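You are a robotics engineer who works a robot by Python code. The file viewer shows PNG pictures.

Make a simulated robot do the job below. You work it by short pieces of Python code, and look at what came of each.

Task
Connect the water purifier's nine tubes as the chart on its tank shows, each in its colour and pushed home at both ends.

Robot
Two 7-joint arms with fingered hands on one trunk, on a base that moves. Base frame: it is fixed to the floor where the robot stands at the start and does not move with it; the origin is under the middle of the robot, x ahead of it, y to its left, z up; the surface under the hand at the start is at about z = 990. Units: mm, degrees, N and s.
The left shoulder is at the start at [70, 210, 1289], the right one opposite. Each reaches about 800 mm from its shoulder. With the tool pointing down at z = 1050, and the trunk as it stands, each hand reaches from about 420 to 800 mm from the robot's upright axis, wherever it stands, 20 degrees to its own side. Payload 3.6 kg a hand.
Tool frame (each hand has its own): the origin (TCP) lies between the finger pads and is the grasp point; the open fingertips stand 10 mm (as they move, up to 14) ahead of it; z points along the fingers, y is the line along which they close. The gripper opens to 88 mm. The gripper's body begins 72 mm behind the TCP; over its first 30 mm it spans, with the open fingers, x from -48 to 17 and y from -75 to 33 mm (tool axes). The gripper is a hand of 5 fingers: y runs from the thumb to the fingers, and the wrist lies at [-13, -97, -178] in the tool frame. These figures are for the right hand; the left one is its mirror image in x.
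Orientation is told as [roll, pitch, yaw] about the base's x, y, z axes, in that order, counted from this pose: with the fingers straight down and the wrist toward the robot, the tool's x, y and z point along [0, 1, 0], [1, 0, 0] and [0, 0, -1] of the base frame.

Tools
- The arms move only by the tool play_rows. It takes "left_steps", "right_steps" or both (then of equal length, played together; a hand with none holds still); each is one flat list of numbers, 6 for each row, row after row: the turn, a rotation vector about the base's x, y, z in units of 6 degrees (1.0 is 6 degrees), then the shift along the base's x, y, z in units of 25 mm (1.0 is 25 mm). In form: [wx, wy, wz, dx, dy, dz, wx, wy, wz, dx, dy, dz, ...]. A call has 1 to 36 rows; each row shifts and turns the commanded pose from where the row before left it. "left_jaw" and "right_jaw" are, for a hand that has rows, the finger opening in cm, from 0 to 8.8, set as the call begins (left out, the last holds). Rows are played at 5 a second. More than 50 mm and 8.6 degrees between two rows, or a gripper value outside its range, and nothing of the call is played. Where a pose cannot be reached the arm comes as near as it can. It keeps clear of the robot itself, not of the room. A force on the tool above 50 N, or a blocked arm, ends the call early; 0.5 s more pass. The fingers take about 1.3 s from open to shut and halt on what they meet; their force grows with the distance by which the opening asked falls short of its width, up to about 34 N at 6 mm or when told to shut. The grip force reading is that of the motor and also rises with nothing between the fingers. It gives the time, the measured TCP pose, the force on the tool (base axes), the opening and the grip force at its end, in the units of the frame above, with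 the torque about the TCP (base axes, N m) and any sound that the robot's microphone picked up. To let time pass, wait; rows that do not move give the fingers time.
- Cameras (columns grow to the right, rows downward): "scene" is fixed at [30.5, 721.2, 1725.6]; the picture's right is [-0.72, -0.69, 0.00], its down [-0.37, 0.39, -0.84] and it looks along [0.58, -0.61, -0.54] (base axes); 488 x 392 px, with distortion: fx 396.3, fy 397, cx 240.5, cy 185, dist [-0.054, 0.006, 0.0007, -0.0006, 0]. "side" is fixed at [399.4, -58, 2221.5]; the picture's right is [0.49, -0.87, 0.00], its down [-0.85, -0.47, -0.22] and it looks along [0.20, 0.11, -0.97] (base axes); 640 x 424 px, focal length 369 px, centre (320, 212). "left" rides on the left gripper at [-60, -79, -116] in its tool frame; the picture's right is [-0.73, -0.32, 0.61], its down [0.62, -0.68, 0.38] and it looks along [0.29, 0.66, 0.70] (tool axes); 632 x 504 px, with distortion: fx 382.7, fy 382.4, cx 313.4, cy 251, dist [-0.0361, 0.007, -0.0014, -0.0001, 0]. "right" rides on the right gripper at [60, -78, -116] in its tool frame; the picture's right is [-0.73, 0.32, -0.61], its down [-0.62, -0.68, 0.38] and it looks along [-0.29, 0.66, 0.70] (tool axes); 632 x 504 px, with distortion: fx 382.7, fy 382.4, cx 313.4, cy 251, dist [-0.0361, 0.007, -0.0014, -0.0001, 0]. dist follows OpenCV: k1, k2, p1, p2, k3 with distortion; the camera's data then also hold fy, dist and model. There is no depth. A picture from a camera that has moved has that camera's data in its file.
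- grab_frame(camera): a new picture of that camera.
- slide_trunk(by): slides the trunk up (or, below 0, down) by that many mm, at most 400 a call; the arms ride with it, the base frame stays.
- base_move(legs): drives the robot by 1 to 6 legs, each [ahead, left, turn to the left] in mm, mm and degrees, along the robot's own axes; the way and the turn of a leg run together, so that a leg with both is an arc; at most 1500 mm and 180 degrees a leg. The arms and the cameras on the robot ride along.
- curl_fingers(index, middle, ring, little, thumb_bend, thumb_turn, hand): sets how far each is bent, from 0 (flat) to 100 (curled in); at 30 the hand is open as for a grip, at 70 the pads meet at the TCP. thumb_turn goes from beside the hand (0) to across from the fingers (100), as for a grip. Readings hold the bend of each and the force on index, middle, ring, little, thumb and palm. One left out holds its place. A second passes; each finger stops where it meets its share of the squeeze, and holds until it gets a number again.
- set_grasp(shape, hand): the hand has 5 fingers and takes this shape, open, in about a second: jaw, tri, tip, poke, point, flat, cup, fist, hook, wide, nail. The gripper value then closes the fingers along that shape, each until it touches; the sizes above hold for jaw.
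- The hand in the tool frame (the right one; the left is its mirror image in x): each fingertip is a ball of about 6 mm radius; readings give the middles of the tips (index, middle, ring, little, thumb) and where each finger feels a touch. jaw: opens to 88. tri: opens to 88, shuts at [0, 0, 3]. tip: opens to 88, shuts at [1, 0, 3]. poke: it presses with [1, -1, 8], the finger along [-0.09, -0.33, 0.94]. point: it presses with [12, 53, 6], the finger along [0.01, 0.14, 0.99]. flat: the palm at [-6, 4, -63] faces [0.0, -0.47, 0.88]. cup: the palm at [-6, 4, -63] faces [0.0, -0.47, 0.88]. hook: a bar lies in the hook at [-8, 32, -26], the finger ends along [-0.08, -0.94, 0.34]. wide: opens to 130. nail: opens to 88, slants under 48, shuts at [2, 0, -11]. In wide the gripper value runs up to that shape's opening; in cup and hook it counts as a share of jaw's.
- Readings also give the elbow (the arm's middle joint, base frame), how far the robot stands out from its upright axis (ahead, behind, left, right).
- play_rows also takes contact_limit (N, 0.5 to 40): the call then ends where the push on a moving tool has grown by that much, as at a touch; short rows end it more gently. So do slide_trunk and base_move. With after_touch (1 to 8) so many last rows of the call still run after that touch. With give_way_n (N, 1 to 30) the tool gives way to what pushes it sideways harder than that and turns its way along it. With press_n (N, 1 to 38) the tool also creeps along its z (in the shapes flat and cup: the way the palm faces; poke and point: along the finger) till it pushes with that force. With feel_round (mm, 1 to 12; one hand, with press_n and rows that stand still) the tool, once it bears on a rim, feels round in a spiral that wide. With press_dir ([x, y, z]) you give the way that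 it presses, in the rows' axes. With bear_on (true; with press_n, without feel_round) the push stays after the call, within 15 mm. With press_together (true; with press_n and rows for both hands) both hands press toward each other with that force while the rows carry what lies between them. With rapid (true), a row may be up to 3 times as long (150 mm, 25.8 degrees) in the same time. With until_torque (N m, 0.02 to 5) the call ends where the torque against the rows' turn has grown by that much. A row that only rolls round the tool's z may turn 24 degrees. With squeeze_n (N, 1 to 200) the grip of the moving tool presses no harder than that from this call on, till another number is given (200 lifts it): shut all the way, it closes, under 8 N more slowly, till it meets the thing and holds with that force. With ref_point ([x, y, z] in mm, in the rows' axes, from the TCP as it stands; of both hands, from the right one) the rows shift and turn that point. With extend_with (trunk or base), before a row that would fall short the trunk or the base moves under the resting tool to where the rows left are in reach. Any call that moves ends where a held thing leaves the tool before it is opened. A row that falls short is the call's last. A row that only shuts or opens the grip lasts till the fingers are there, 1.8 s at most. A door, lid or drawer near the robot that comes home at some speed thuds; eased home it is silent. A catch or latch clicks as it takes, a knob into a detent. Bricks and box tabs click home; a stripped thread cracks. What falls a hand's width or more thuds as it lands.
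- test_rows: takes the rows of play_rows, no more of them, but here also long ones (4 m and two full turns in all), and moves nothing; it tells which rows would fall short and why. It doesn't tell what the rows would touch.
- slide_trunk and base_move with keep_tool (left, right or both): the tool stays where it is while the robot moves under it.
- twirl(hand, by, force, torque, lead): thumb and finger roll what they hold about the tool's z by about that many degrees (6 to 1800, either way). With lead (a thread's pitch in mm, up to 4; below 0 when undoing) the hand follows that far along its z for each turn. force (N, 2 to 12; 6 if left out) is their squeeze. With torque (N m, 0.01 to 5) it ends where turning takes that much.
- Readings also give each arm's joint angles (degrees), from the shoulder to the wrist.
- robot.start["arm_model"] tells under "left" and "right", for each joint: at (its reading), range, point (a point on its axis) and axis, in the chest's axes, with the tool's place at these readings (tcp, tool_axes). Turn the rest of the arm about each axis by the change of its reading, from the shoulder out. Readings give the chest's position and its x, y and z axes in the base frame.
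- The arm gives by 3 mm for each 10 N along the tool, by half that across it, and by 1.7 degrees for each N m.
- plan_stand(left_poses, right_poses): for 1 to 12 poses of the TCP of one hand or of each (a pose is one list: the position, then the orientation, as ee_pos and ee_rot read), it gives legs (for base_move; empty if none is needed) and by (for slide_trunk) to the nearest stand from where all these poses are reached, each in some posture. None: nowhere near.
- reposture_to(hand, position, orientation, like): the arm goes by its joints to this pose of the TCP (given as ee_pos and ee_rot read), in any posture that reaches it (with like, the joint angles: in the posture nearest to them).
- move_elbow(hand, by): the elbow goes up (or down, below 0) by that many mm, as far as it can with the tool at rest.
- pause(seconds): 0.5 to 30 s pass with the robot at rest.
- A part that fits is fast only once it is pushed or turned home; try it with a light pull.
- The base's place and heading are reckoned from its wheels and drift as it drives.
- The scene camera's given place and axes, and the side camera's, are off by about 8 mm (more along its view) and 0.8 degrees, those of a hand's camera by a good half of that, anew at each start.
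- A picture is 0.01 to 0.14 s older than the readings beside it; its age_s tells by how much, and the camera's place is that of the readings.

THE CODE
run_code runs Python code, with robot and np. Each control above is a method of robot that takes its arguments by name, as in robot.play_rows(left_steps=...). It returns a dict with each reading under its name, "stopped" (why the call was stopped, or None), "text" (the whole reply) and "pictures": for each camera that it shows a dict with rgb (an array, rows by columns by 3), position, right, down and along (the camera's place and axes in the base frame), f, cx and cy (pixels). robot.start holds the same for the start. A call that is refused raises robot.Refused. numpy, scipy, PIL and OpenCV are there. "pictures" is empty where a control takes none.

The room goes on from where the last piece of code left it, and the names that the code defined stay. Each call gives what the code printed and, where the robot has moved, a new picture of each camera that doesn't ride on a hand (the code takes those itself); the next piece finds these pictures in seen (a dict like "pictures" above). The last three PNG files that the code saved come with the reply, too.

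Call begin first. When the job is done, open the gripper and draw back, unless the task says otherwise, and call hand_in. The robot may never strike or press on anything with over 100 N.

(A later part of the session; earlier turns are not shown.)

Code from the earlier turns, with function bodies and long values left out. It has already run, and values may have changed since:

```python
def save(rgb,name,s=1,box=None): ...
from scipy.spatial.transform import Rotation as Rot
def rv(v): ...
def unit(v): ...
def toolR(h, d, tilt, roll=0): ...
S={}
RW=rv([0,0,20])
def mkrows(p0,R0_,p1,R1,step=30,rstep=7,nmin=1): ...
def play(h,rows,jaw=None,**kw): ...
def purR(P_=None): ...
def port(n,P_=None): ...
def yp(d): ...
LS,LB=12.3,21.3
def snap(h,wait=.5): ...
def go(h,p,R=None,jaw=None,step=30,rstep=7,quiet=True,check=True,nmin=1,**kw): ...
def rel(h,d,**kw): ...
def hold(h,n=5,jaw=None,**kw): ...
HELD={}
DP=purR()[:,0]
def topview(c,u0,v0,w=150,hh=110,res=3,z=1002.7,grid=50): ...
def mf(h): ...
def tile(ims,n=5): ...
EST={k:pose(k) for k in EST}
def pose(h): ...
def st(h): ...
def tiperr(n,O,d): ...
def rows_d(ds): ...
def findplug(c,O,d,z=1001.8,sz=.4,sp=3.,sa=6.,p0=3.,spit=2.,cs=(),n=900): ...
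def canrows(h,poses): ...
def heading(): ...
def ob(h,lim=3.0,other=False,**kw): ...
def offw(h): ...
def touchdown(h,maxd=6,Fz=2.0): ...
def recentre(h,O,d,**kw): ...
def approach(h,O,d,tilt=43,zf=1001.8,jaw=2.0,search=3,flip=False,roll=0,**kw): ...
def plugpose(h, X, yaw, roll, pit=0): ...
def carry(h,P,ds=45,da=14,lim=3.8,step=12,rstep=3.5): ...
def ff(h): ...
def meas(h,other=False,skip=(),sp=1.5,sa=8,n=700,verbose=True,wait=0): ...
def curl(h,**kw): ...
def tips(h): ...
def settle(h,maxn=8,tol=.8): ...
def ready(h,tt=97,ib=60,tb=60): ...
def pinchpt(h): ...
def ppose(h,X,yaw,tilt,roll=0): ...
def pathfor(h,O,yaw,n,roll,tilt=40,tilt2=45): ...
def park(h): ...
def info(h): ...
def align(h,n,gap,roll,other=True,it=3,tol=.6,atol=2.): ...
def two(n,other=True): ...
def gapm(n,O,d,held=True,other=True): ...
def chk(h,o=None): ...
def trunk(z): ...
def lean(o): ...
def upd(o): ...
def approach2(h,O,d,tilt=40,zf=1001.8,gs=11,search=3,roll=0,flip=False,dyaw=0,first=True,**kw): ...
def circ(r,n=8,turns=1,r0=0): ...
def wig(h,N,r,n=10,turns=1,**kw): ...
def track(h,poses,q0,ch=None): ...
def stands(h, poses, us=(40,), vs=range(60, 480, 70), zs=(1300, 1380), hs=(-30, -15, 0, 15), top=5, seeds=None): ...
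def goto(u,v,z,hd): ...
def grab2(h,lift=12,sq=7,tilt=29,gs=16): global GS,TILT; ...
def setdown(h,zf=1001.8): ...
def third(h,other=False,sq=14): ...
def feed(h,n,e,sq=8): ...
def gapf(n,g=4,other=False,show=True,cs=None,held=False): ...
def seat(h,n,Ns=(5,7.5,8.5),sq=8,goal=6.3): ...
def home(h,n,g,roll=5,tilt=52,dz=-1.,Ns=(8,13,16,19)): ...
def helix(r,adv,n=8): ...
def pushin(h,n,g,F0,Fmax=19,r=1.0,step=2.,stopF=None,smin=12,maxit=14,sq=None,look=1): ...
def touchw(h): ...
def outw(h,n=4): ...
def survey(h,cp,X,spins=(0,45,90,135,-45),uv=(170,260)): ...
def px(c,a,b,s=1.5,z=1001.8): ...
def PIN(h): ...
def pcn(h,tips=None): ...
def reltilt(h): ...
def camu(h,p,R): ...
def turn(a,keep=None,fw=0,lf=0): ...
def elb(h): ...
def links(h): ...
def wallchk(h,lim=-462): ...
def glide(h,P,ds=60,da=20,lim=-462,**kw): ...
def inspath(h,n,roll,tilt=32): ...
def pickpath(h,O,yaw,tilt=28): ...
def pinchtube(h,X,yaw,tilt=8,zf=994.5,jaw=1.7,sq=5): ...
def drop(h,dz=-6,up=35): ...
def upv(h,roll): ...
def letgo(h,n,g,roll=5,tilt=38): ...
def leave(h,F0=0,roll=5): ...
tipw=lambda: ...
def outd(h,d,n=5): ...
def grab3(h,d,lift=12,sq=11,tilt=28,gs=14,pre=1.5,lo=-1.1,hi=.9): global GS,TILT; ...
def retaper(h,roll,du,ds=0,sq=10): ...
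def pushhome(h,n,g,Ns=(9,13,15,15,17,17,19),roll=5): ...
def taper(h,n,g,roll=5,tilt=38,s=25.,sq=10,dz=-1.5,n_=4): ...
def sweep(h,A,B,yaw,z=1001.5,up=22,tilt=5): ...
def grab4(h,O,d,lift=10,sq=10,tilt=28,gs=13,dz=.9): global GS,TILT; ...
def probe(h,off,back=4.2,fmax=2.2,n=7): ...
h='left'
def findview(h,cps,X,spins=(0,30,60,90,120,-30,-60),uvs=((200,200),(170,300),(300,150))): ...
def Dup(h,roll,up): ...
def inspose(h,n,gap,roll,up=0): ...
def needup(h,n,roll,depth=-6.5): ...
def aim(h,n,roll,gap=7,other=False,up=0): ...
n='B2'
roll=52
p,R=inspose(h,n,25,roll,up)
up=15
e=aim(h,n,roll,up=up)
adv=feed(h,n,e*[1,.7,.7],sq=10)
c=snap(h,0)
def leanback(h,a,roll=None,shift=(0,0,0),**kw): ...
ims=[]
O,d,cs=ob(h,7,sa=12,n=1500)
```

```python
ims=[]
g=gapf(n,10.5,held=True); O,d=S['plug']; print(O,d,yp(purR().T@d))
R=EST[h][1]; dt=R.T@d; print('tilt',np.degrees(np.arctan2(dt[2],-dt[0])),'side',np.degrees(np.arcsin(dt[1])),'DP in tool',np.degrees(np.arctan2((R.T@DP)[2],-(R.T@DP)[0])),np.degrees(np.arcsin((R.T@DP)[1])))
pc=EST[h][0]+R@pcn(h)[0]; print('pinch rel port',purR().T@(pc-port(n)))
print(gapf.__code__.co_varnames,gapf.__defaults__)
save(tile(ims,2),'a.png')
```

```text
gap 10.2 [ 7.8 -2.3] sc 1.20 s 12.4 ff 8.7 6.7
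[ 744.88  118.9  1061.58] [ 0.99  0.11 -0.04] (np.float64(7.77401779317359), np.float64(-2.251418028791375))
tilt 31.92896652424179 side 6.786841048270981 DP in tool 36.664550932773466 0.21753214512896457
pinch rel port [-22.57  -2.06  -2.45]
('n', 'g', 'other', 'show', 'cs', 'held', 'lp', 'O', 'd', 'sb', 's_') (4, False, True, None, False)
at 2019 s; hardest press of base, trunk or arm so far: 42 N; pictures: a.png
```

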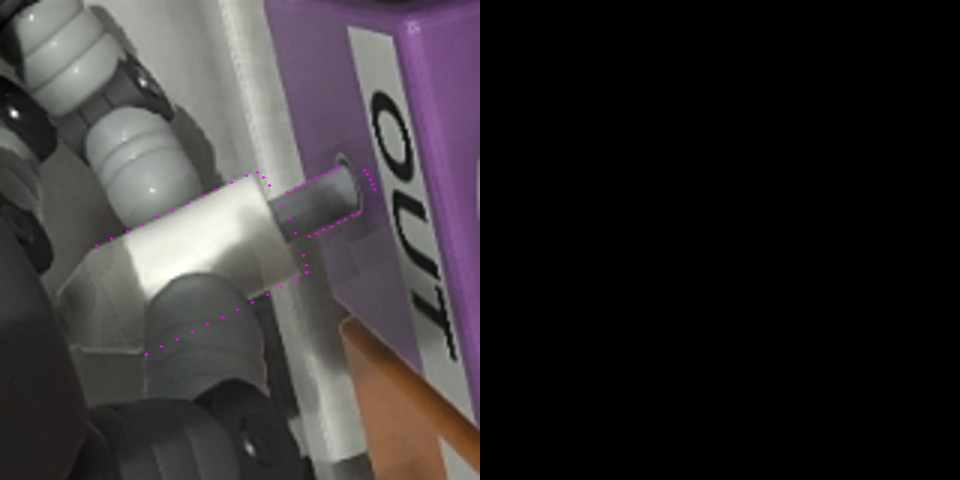

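```python
def rep(h,n,g):
    g=gapf(n,g,held=True); O,d=S['plug']; R=EST[h][1]; pc=EST[h][0]+R@pcn(h)[0]; f=S[h+'_finger forces']
    print('     pinch',np.round(purR().T@(pc-port(n)),1),'F',np.round(purR().T@mf(h),1),'dff %.1f'%(f[0]-f[4]),'cam %.0f'%camu(h,*EST[h])); return g
U=upv(h,roll); Y=EST[h][1][:,1]
o=play(h,rows_d([(U*4+Y*1.2)/6]*6)+[[0]*6]*4,press_n=2.5,press_dir=[float(x) for x in RW@DP]); chk(h,o)
g=rep(h,n,g); save(tile(ims,2),'a.png')
```

```text
gap 10.5 [ 3.5 -0.6] sc 1.51 s 12.2 ff 8.4 7.5
     pinch [-22.7   0.6  -0.6] F [-1.9 -0.9 -1.6] dff 0.9 cam -40
at 2021 s; hardest press of base, trunk or arm so far: 42 N; pictures: scene, side, a.png
```

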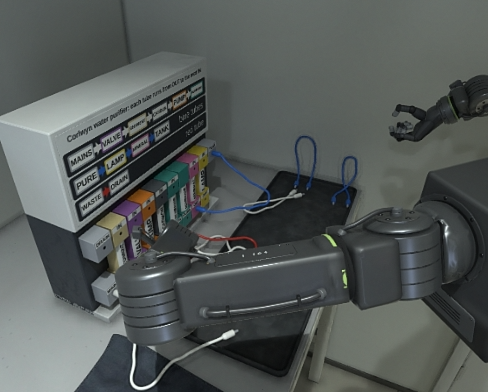

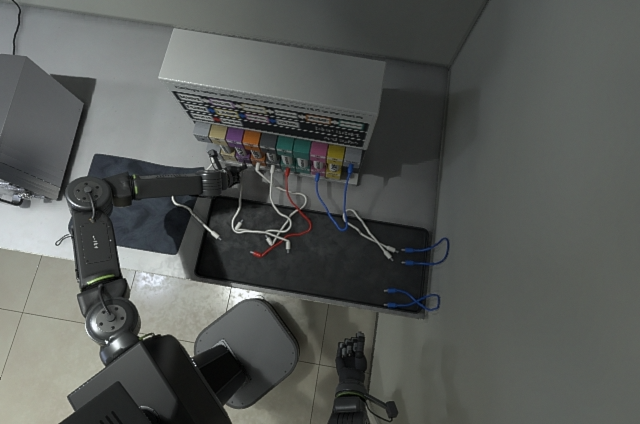

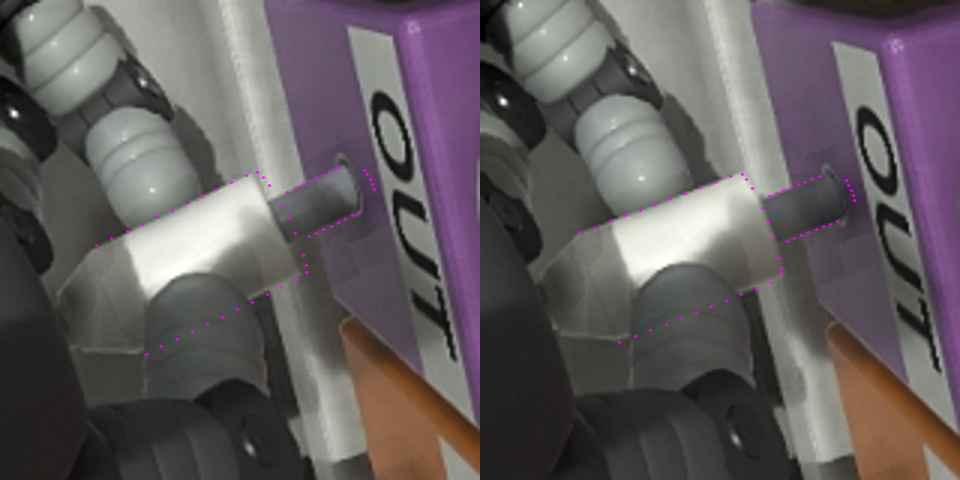

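```python
ims=[]
play(h,rows_d([[0,-.1,-.5]]*2)+[[0]*6]*2)
o=wig(h,5,1.2,squeeze_n=10); chk(h,o); g=rep(h,n,10); info(h)
save(tile(ims,2),'a.png')
```

```text
wig adv 3.5 F [-4.6 -0.4 -0.5] []
   gap 10.1 [4. 1.] sc 1.41 s 11.1 ff 7.7 7.0
     pinch [-21.2  -0.1  -2. ] F [-4.6 -0.5 -0.5] dff 0.7 cam -38
   bend [74.0, 100.0] [50.0, 100.0] I [-2.5, 8.1, -11.1] M [7.0, -1.5, -48.9] T [-1.8, -12.5, -11.5] ff [7.7, 0.0, 7.0] touch [[-2.2, 5.1, -9.2], [-1.9, -9.0, -8.8]]
at 2025 s; hardest press of base, trunk or arm so far: 42 N; pictures: scene, side, a.png
```

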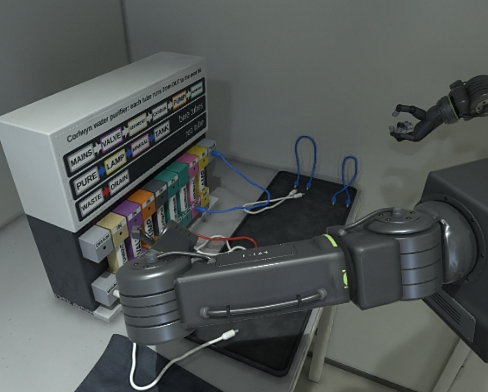

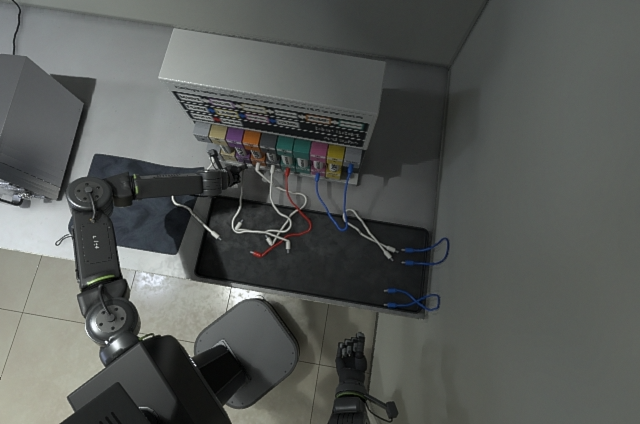

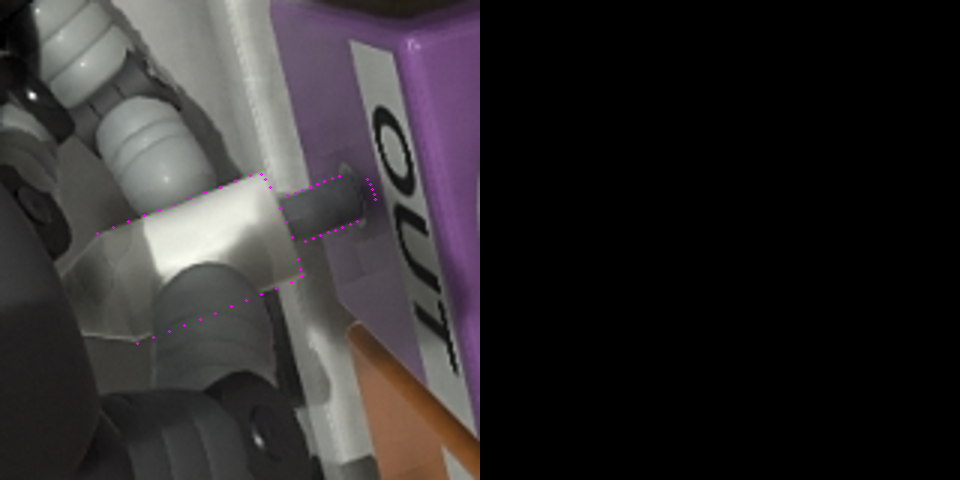

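```python
o=play(h,rows_d([[0,.4,.7]]*4)+[[0]*6]*2,press_n=4,press_dir=[float(x) for x in RW@DP]); chk(h,o); g=rep(h,n,10)
o=wig(h,6.5,1.3,squeeze_n=11); chk(h,o); g=rep(h,n,9); info(h)
save(tile(ims,3),'a.png',.7)
```

```text
gap 8.1 [4.3 2.2] sc 1.41 s 11.8 ff 7.7 6.4
     pinch [-19.9   0.5   0.3] F [-3.6 -0.4 -1.2] dff 1.3 cam -37
   wig adv 2.5 F [-5.3  0.5 -1.4] []
   gap 6.6 [ 0.6 -0.4] sc 1.46 s 10.1 ff 9.5 8.1
     pinch [-16.7   2.8   0.1] F [-5.3  0.4 -1.4] dff 1.4 cam -34
   bend [74.0, 100.0] [50.0, 100.0] I [-4.2, 8.7, -11.2] M [7.0, -1.5, -48.9] T [-2.4, -11.6, -11.3] ff [9.5, 0.1, 8.1] touch [[-3.8, 4.6, -7.9], [-2.3, -7.7, -7.8]]
at 2030 s; hardest press of base, trunk or arm so far: 42 N; pictures: scene, side, a.png
```

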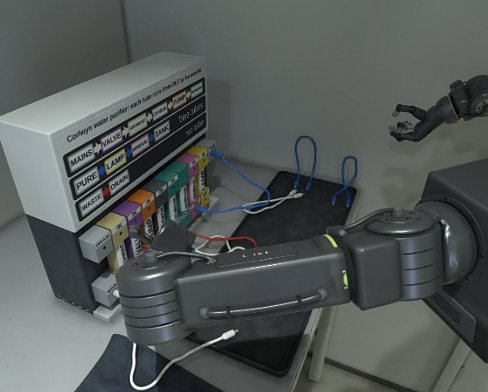

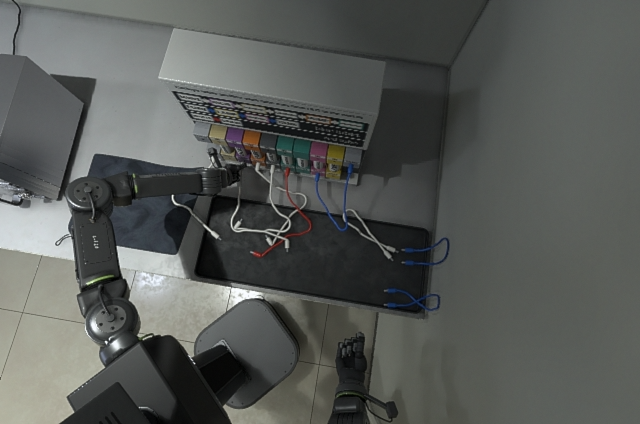

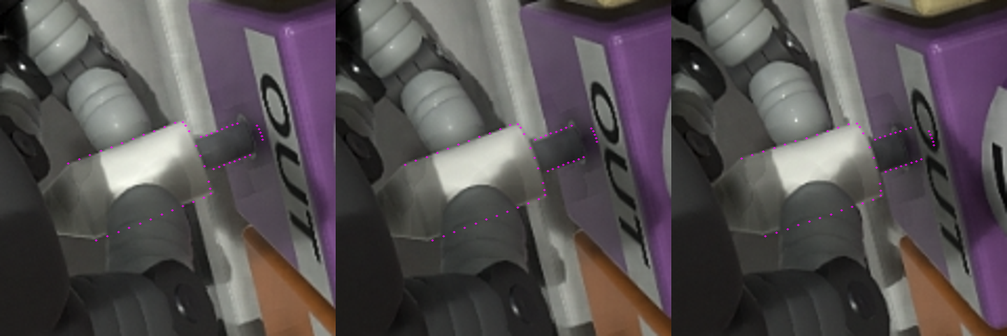

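```python
ims=[]
o=wig(h,7.5,1.2,squeeze_n=11); chk(h,o); g=rep(h,n,6)
assert g<7
g=letgo(h,n,g,roll); print(g)
assert g<8.5
F0=taper(h,n,g,roll); g=rep(h,n,g)
save(tile(ims,3),'a.png',.7)
```

```text
wig adv 0.8 F [-7.3  0.  -0.8] []
   gap 5.7 [ 1.2 -3.3] sc 1.42 s 10.5 ff 10.0 9.1
     pinch [-16.1   1.4   2.2] F [-7.3 -0.2 -0.8] dff 0.9 cam -32
   gap 5.3 [2.7 0.8] sc 1.61 s 30.7 ff 0.0 0.0
5.30985983740449
   bend [74.0, 100.0] [50.0, 100.0] I [-3.9, 10.2, -10.5] M [7.1, -1.5, -49.1] T [-1.8, -8.8, -11.8] ff [9.5, 0.0, 6.9] touch [[-6.1, 7.7, -8.0], [-5.6, -4.8, -9.9]]
   out 0.9636746621405871 F [-2.1 -0.9 -0.3]
   gap 5.0 [3.  0.7] sc 2.11 s 26.2 ff 9.5 6.9
     pinch [-31.2  -2.4  -1.7] F [-2.3 -0.1  0.1] dff 2.6 cam -51
at 2047 s; hardest press of base, trunk or arm so far: 42 N; pictures: scene, side, a.png
```

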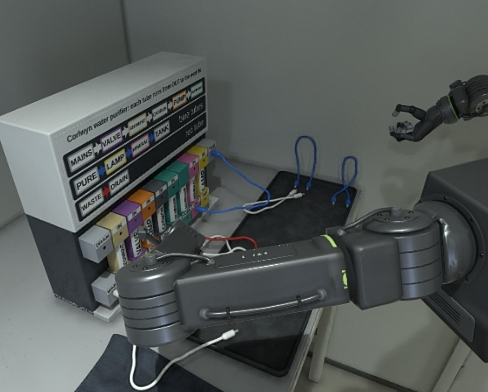

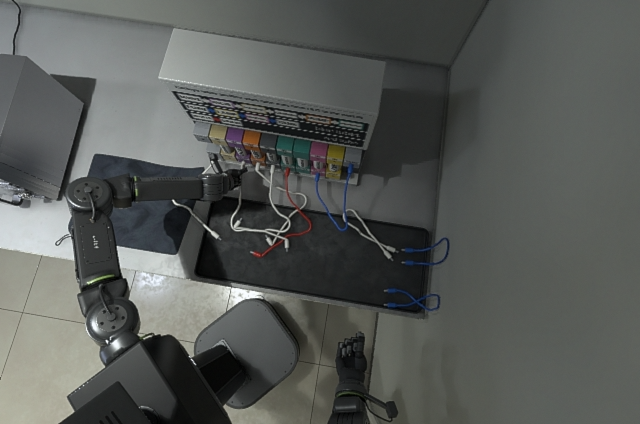

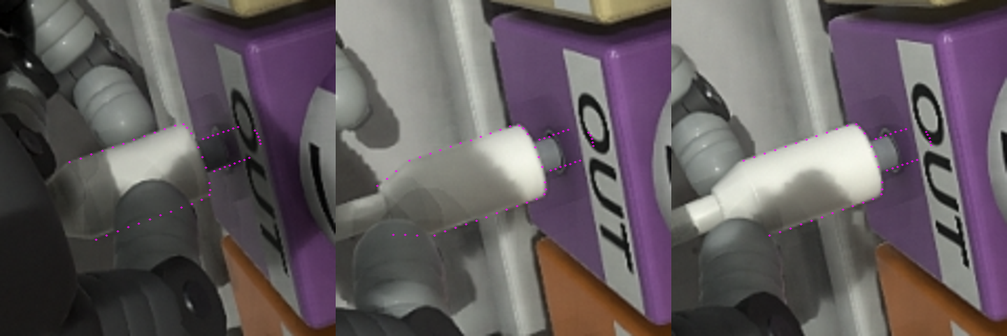

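```python
ims=[]
g,ok=pushhome(h,n,g)
save(tile(ims,4),'a.png',.6); info(h)
```

```text
wig adv 0.9 F [-8.4  0.  -0. ] []
   gap 4.2 [3.  1.4] sc 2.07 s 26.1 ff 13.5 9.4
     out 1.3374279547263495 None
HEARD snap
   wig adv 3.9 F [-9.4  0.2 -0.2] []
   gap -0.2 [ 0.3 -1.6] sc 2.09 s 26.1 ff 13.9 9.5
     out -2.8367113594636733 snap
HOME B2 gap -0.2
   bend [74.0, 100.0] [50.0, 100.0] I [-2.4, 9.4, -11.3] M [7.1, -1.5, -49.1] T [0.1, -8.5, -11.8] ff [13.9, 0.0, 9.5] touch [[-4.9, 7.1, -10.6], [-3.1, -4.9, -10.5]]
at 2054 s; hardest press of base, trunk or arm so far: 42 N; pictures: scene, side, a.png
```

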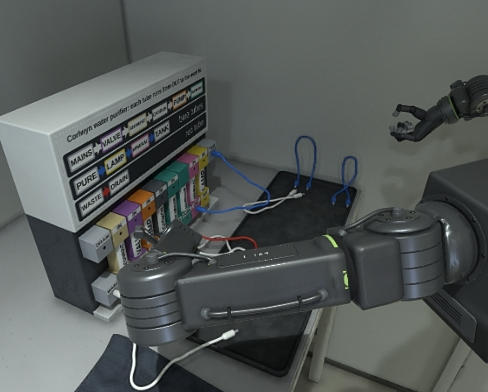

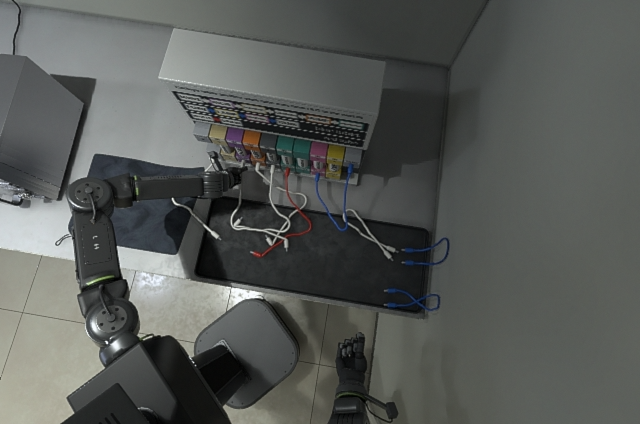

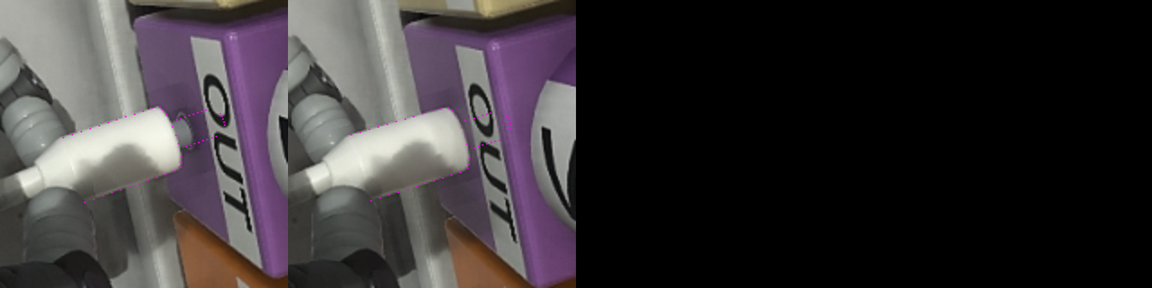

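```python
leave(h,F0,roll)
glide(h,[ppose(h,[640,140,1160],-15,35,50),ppose(h,[590,20,1230],-60,35,40)])
c=snap(h); save(c['rgb'],'a.png',1.5)
glide(h,[ppose(h,[500,-280,1130],-120,28)]); st(h)
c=snap(h); save(c['rgb'],'b.png',1.5); save(topview(c,520,-360,w=170,hh=150,res=2.8),'c.png')
```

```text
left p [ 497.43 -283.73 1123.4 ] q [  76.   29.  -90.   92. -140.   55.  -80.] elb [ 517.  132. 1314.] F [ 0.73 -0.05 -0.9 ] open 23.0 grip 0.1
at 2072 s; hardest press of base, trunk or arm so far: 42 N; pictures: scene, side, a.png, b.png, c.png
```

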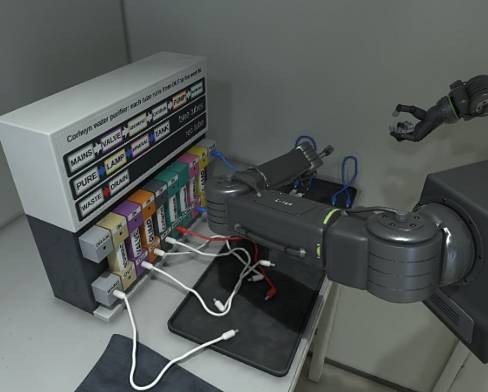

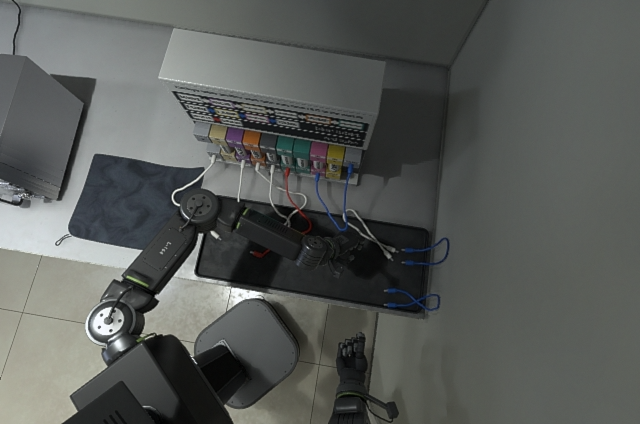

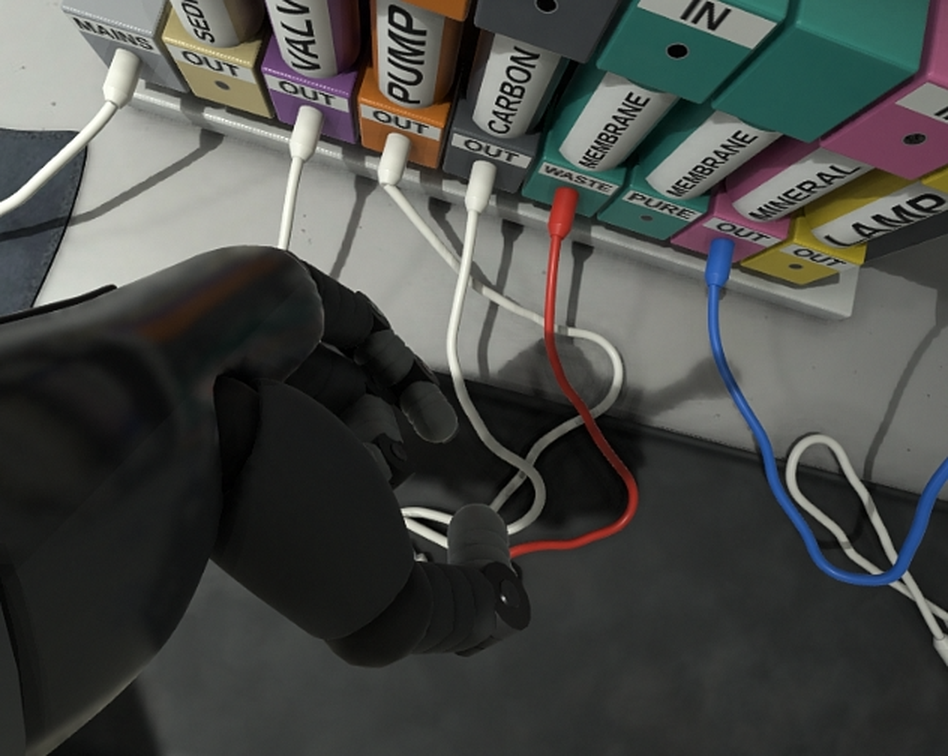

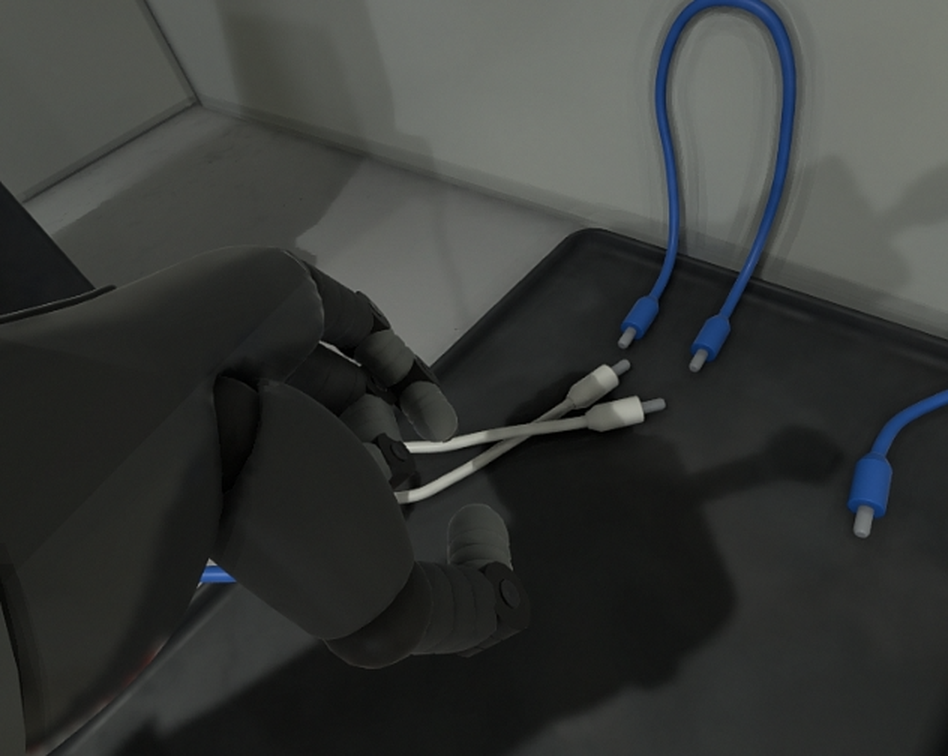

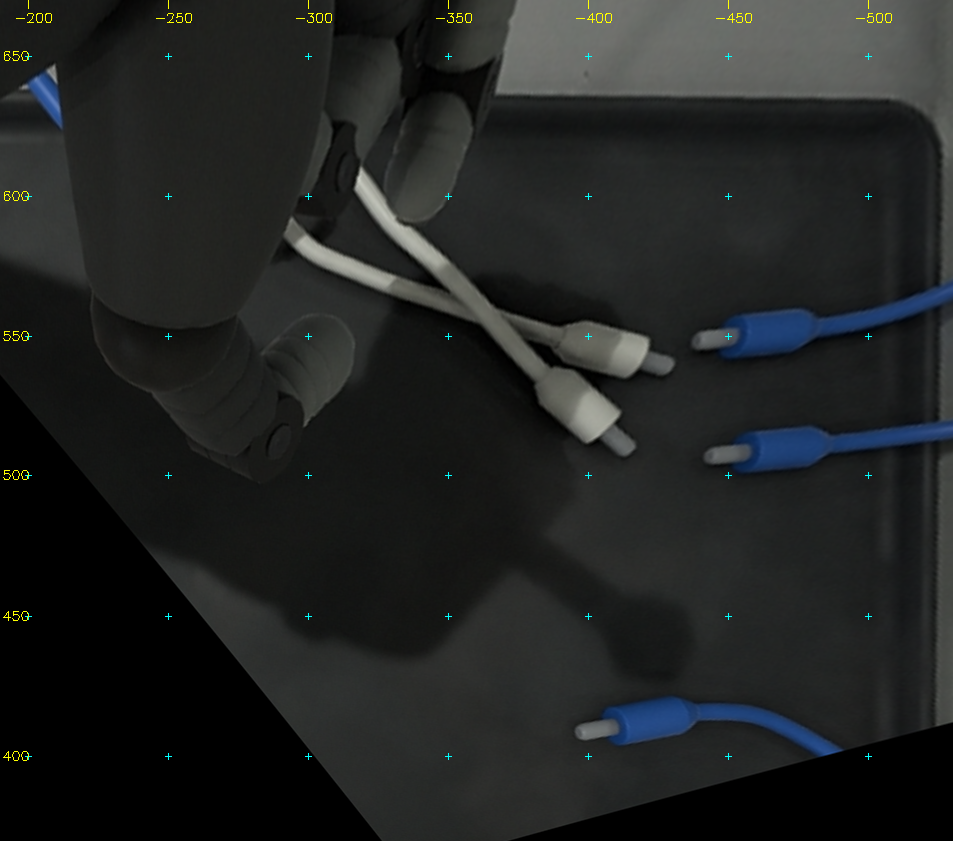

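```python
trunk(1325); print(elb(h),elb('right'))
upd(robot.set_grasp(shape='poke',hand=h)); EST[h]=pose(h)
print(canrows(h,[ppose(h,[531,-414,1024],-125,20,-12),ppose(h,[531,-414,1001],-125,20,-12)]))
sweep(h,(531,-412),(478,-368),-125,tilt=20)
upd(robot.set_grasp(shape='nail',hand=h)); hold(h,5,jaw=2.0,squeeze_n=20); EST[h]=pose(h)
glide(h,[ppose(h,[490,-300,1070],-135,28)])
c=snap(h); save(c['rgb'],'b.png',1.5); save(topview(c,520,-360,w=170,hh=150,res=2.8),'c.png')
```

```text
chest [  39.63  125.91 1330.  ]
[ 521.7   132.55 1288.  ] [-150.65 -365.43 1353.8 ]
(True, 'every row is in reach')
tip [ 530.3 -413.1 1003.1]
tip [ 477.5 -368.3 1002.6]
at 2095 s; hardest press of base, trunk or arm so far: 42 N; pictures: scene, side, b.png, c.png
```

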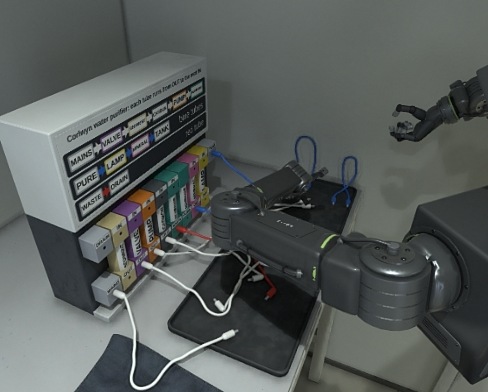

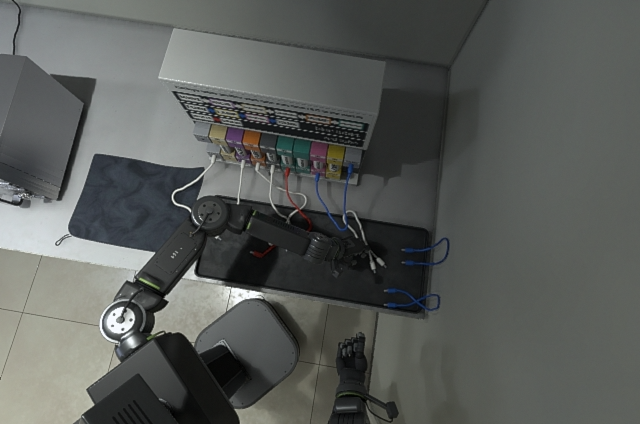

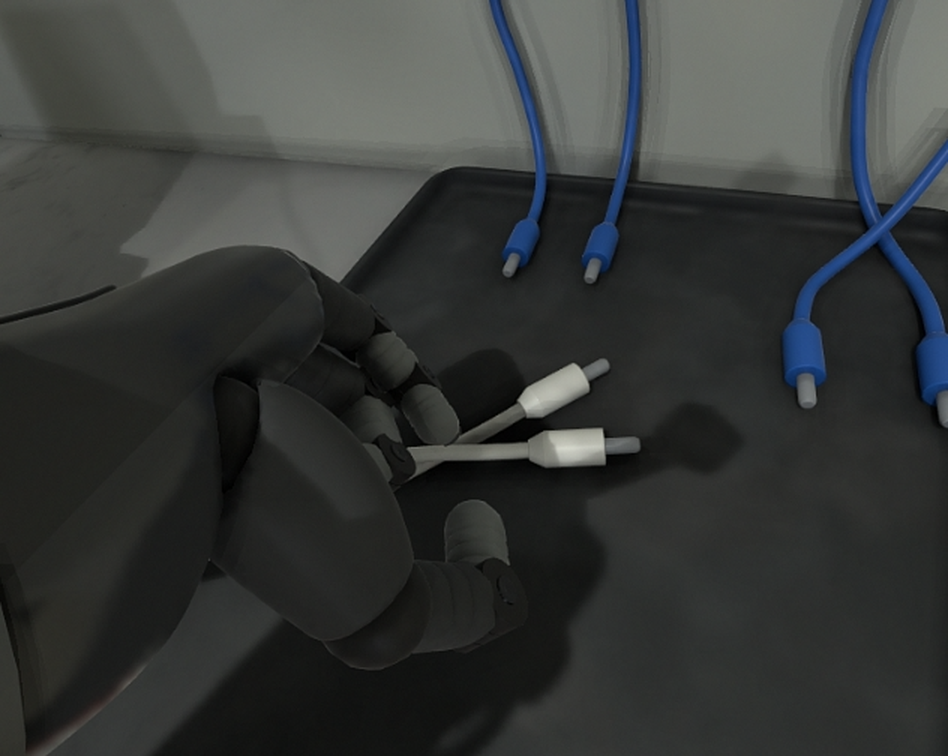

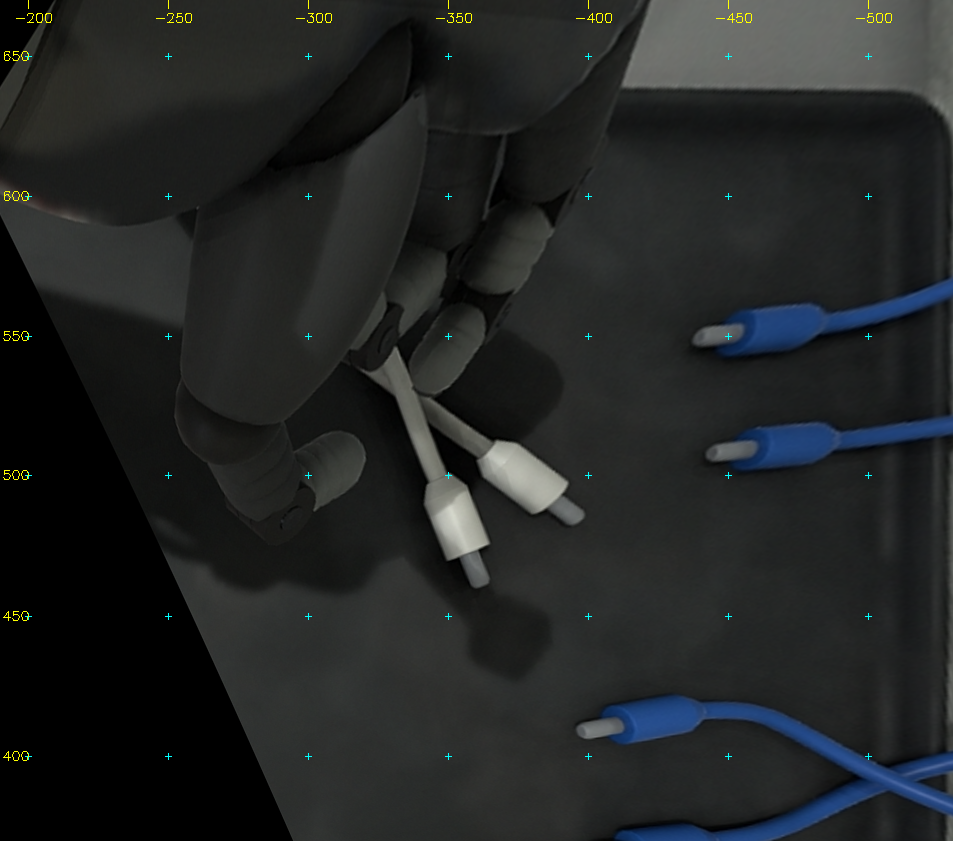

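```python
O,d=px(c,(604,446),(529,449))
O,d,sb=findplug(c,O,d)
P=pickpath(h,O,yp(d)[0]+8,8); print(canrows(h,P[1:2]))
O,d,im=approach2(h,O,d,tilt=8,gs=10,search=2,roll=-3,dyaw=6); wallchk(h)
ims=[im[:,-480:]]; info(h); c=snap(h,0); save(c['rgb'],'b.png',1.5)
```

```text
px [ 472.8 -357.5 1001.8] -158
  plug [ 472.76 -357.86 1001.55] [-158.4    1. ] score 2.82
(True, 'every row is in reach')
  plug [ 472.82 -357.54 1001.71] [-158.1    0.1] score 2.67
  plug [ 472.29 -357.92 1001.4 ] [-157.3   -2. ] score 2.22
STOPPED: stopped in row 4 (left hand): the force on the tool changed by as much as was asked; the c
go left err [1.64 1.51 7.01] rot [-0.    0.   -0.39] q [  78.    8. -103.   58. -119.   36. -128.]
  touch 2.2 [2.0, 0.1, 0.1, 0.0, 0.0, 0.0] [[0.4, 27.4, -7.0], None, None, None, None] z 1010.3
  plug [ 473.43 -358.8  1001.39] [-158.4   -2.6] score 2.11
   bend [71.0, 93.0] [50.0, 100.0] I [-1.9, 15.8, -9.6] M [8.1, -3.2, -40.4] T [-1.8, -16.5, -12.0] ff [3.1, 0.0, 0.0] touch [[1.4, 29.2, -13.5]]
at 2103 s; hardest press of base, trunk or arm so far: 42 N; pictures: scene, side, b.png
```

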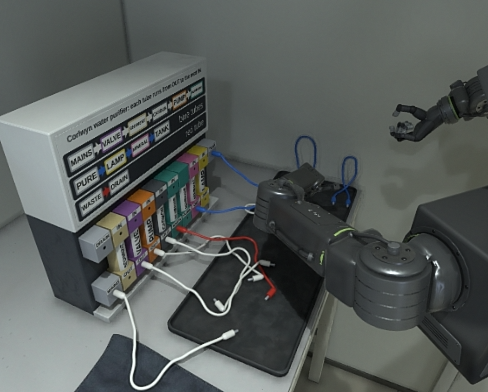

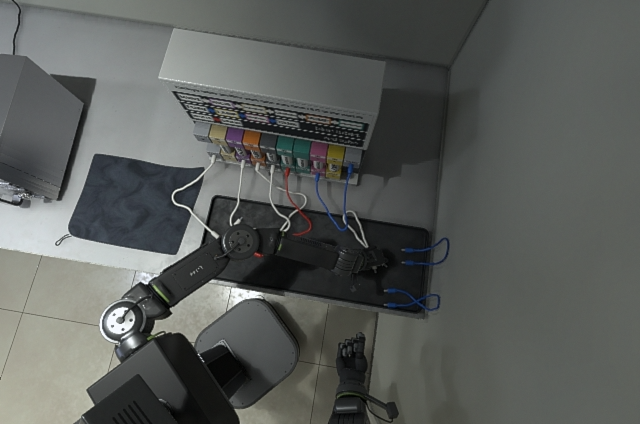

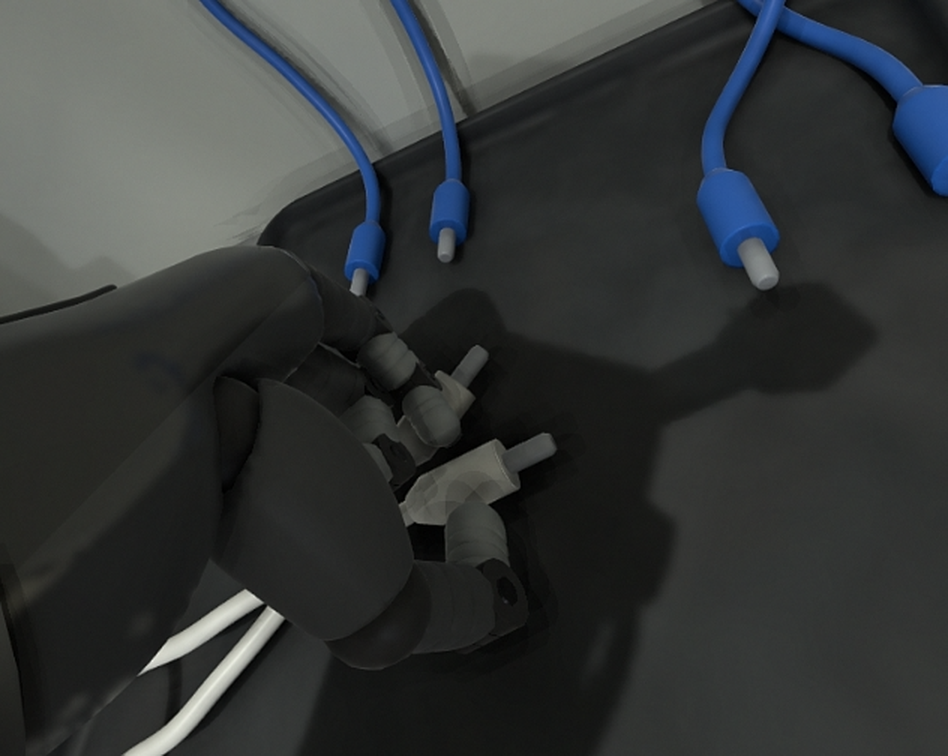

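```python
Y=-EST[h][1][:,1]*[1,1,0]; Y=unit(Y); rel(h,[0,0,1.],step=2)
for a,b in ((7,-.5),(7,-2),(8,-3),(14,-2),(22,0)):
    rel(h,Y*a+[0,0,b],step=3,contact_limit=3); EST[h]=pose(h); print(np.round(pinchpt(h),1))
c=snap(h); save(c['rgb'],'b.png',1.5); info(h)
```

```text
[ 479.9 -350.2 1008.9]
[ 477.5 -344.2 1007. ]
[ 473.1 -337.7 1004.2]
[ 465.3 -323.1 1001.4]
[ 454.4 -304.8 1002. ]
   bend [71.0, 93.0] [50.0, 100.0] I [-2.6, 17.2, -9.7] M [8.1, -3.2, -40.4] T [-1.8, -16.5, -12.0] ff [0.1, 0.0, 0.0] touch []
at 2111 s; hardest press of base, trunk or arm so far: 42 N; pictures: scene, side, b.png
```

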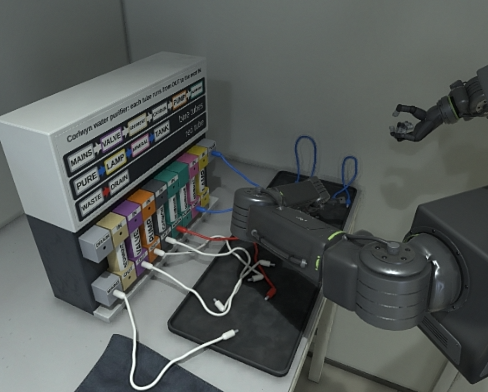

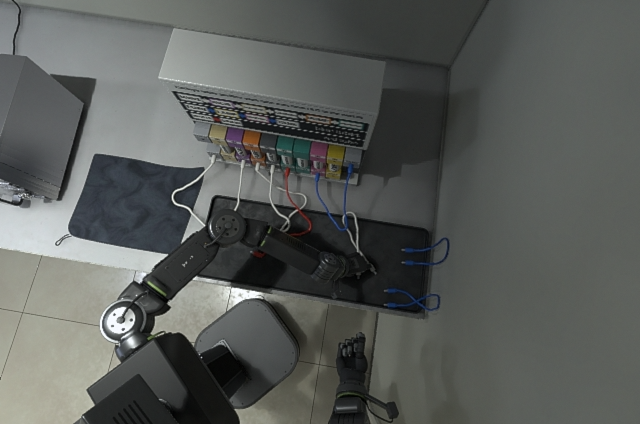

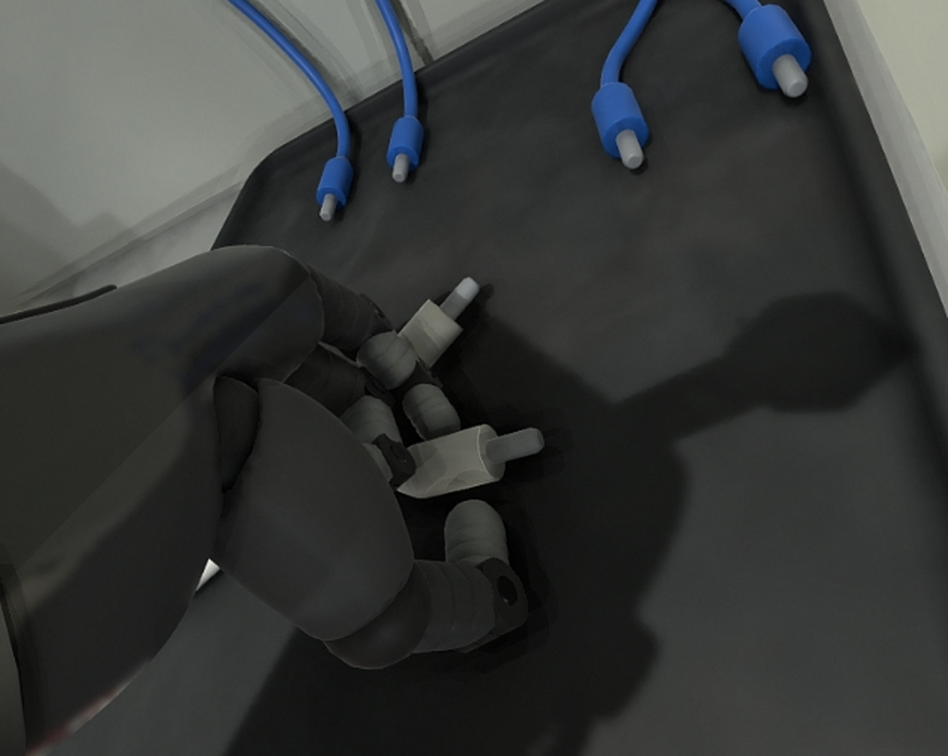

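```python
O,d=px(c,(490,452),(385,472))
rel(h,-Y*4+[0,0,12],step=4); c=snap(h); O,d,sb=findplug(c,O,d,sp=4,sa=8)
O,d,im=approach2(h,O,d,tilt=22,gs=13,search=2,roll=-2,first=False); wallchk(h)
ims=[im[:,-480:]]; info(h); c=snap(h,0); save(c['rgb'],'b.png',1.5)
```

```text
px [ 445.2 -309.1 1001.8] -177
  plug [ 446.32 -310.95 1001.36] [-171.4   -1.6] score 2.21
  plug [ 445.88 -310.46 1001.77] [-173.1    1.1] score 2.37
go left err [1.07 2.18 7.41] rot [ 0.25 -0.97  3.26] q [  70.   19.  -87.   65.  -90.   37. -172.]
  touch 0.2 [0.0, 0.0, 0.0, 0.0, 0.0, 0.1] None z 1004.1
  plug [ 446.47 -310.75 1001.7 ] [-172.7    1.1] score 2.32
   bend [71.0, 93.0] [50.0, 100.0] I [-2.6, 17.2, -9.7] M [8.1, -3.2, -40.4] T [-1.8, -16.5, -12.0] ff [0.0, 0.1, 0.1] touch []
at 2129 s; hardest press of base, trunk or arm so far: 42 N; pictures: scene, side, b.png
```

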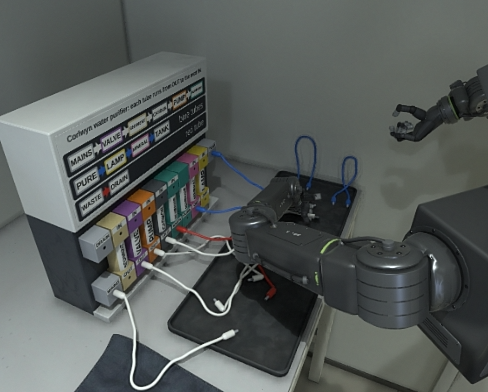

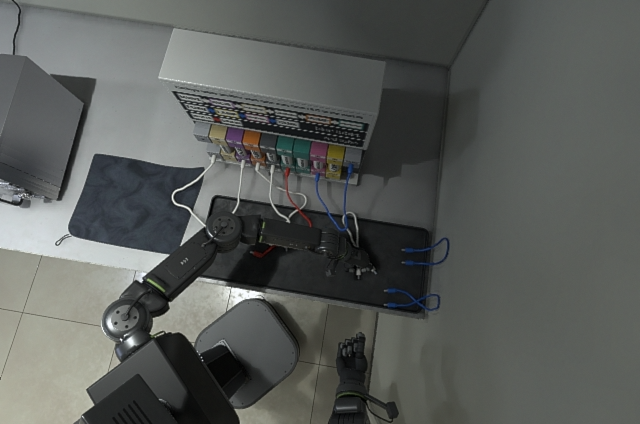

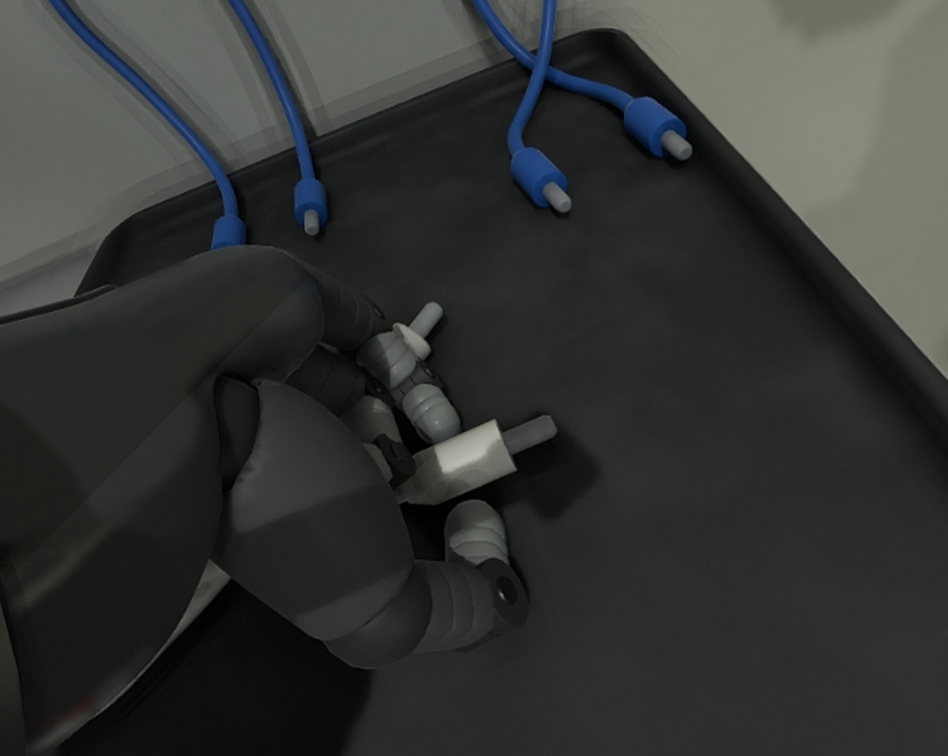

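```python
EST[h]=pose(h)
X=O-13*d; p,R=ppose(h,[X[0],X[1],1003.],-164,22,-2); go(h,p,R,step=2,rstep=2,contact_limit=3); hold(h,2); snap(h,0); print(pinchpt(h),X); st(h)
touchdown(h,maxd=2.4)
O,d,cs=grab4(h,O,d,tilt=24); info(h); save(tile(ims,2),'a.png')
```

```text
[ 458.85 -310.06 1002.4 ] [ 459.36 -309.1  1001.44]
left p [ 456.9  -311.98  991.7 ] q [  69.   19.  -90.   67.  -97.   33. -160.] elb [ 488.   96. 1228.] F [ 0.08 -0.67  0.  ] open 20.6 grip 0.0
  touch 1.4 [0.0, 0.8, 0.1, 0.0, 0.5, 0.1] [None, [8.0, 1.3, -20.0], None, None, [2.9, -19.1, -5.6]] z 1000.8
   z 1003.0 axis 1001.4 [0.0, 0.3, 0.0, 0.0, 0.0]
   ff [7.6, 0.0, 0.1, 0.0, 7.6] op 9.4
  t2137 tip [ 432.7 -313.4 1011.6] yp [-167.5   -3.2] tilt 24.8 side -3.6 s 13.9 out -0.1 sc 2.41 ff 7.7 0.1 7.7 op 9.4
   bend [74.0, 100.0] [50.0, 100.0] I [-3.1, 8.0, -11.3] M [7.7, -1.9, -48.2] T [-1.7, -11.9, -12.5] ff [7.7, 0.1, 7.7] touch [[-2.8, 5.6, -10.7], [-1.4, -8.3, -12.0]]
at 2137 s; hardest press of base, trunk or arm so far: 42 N; pictures: scene, side, a.png
```

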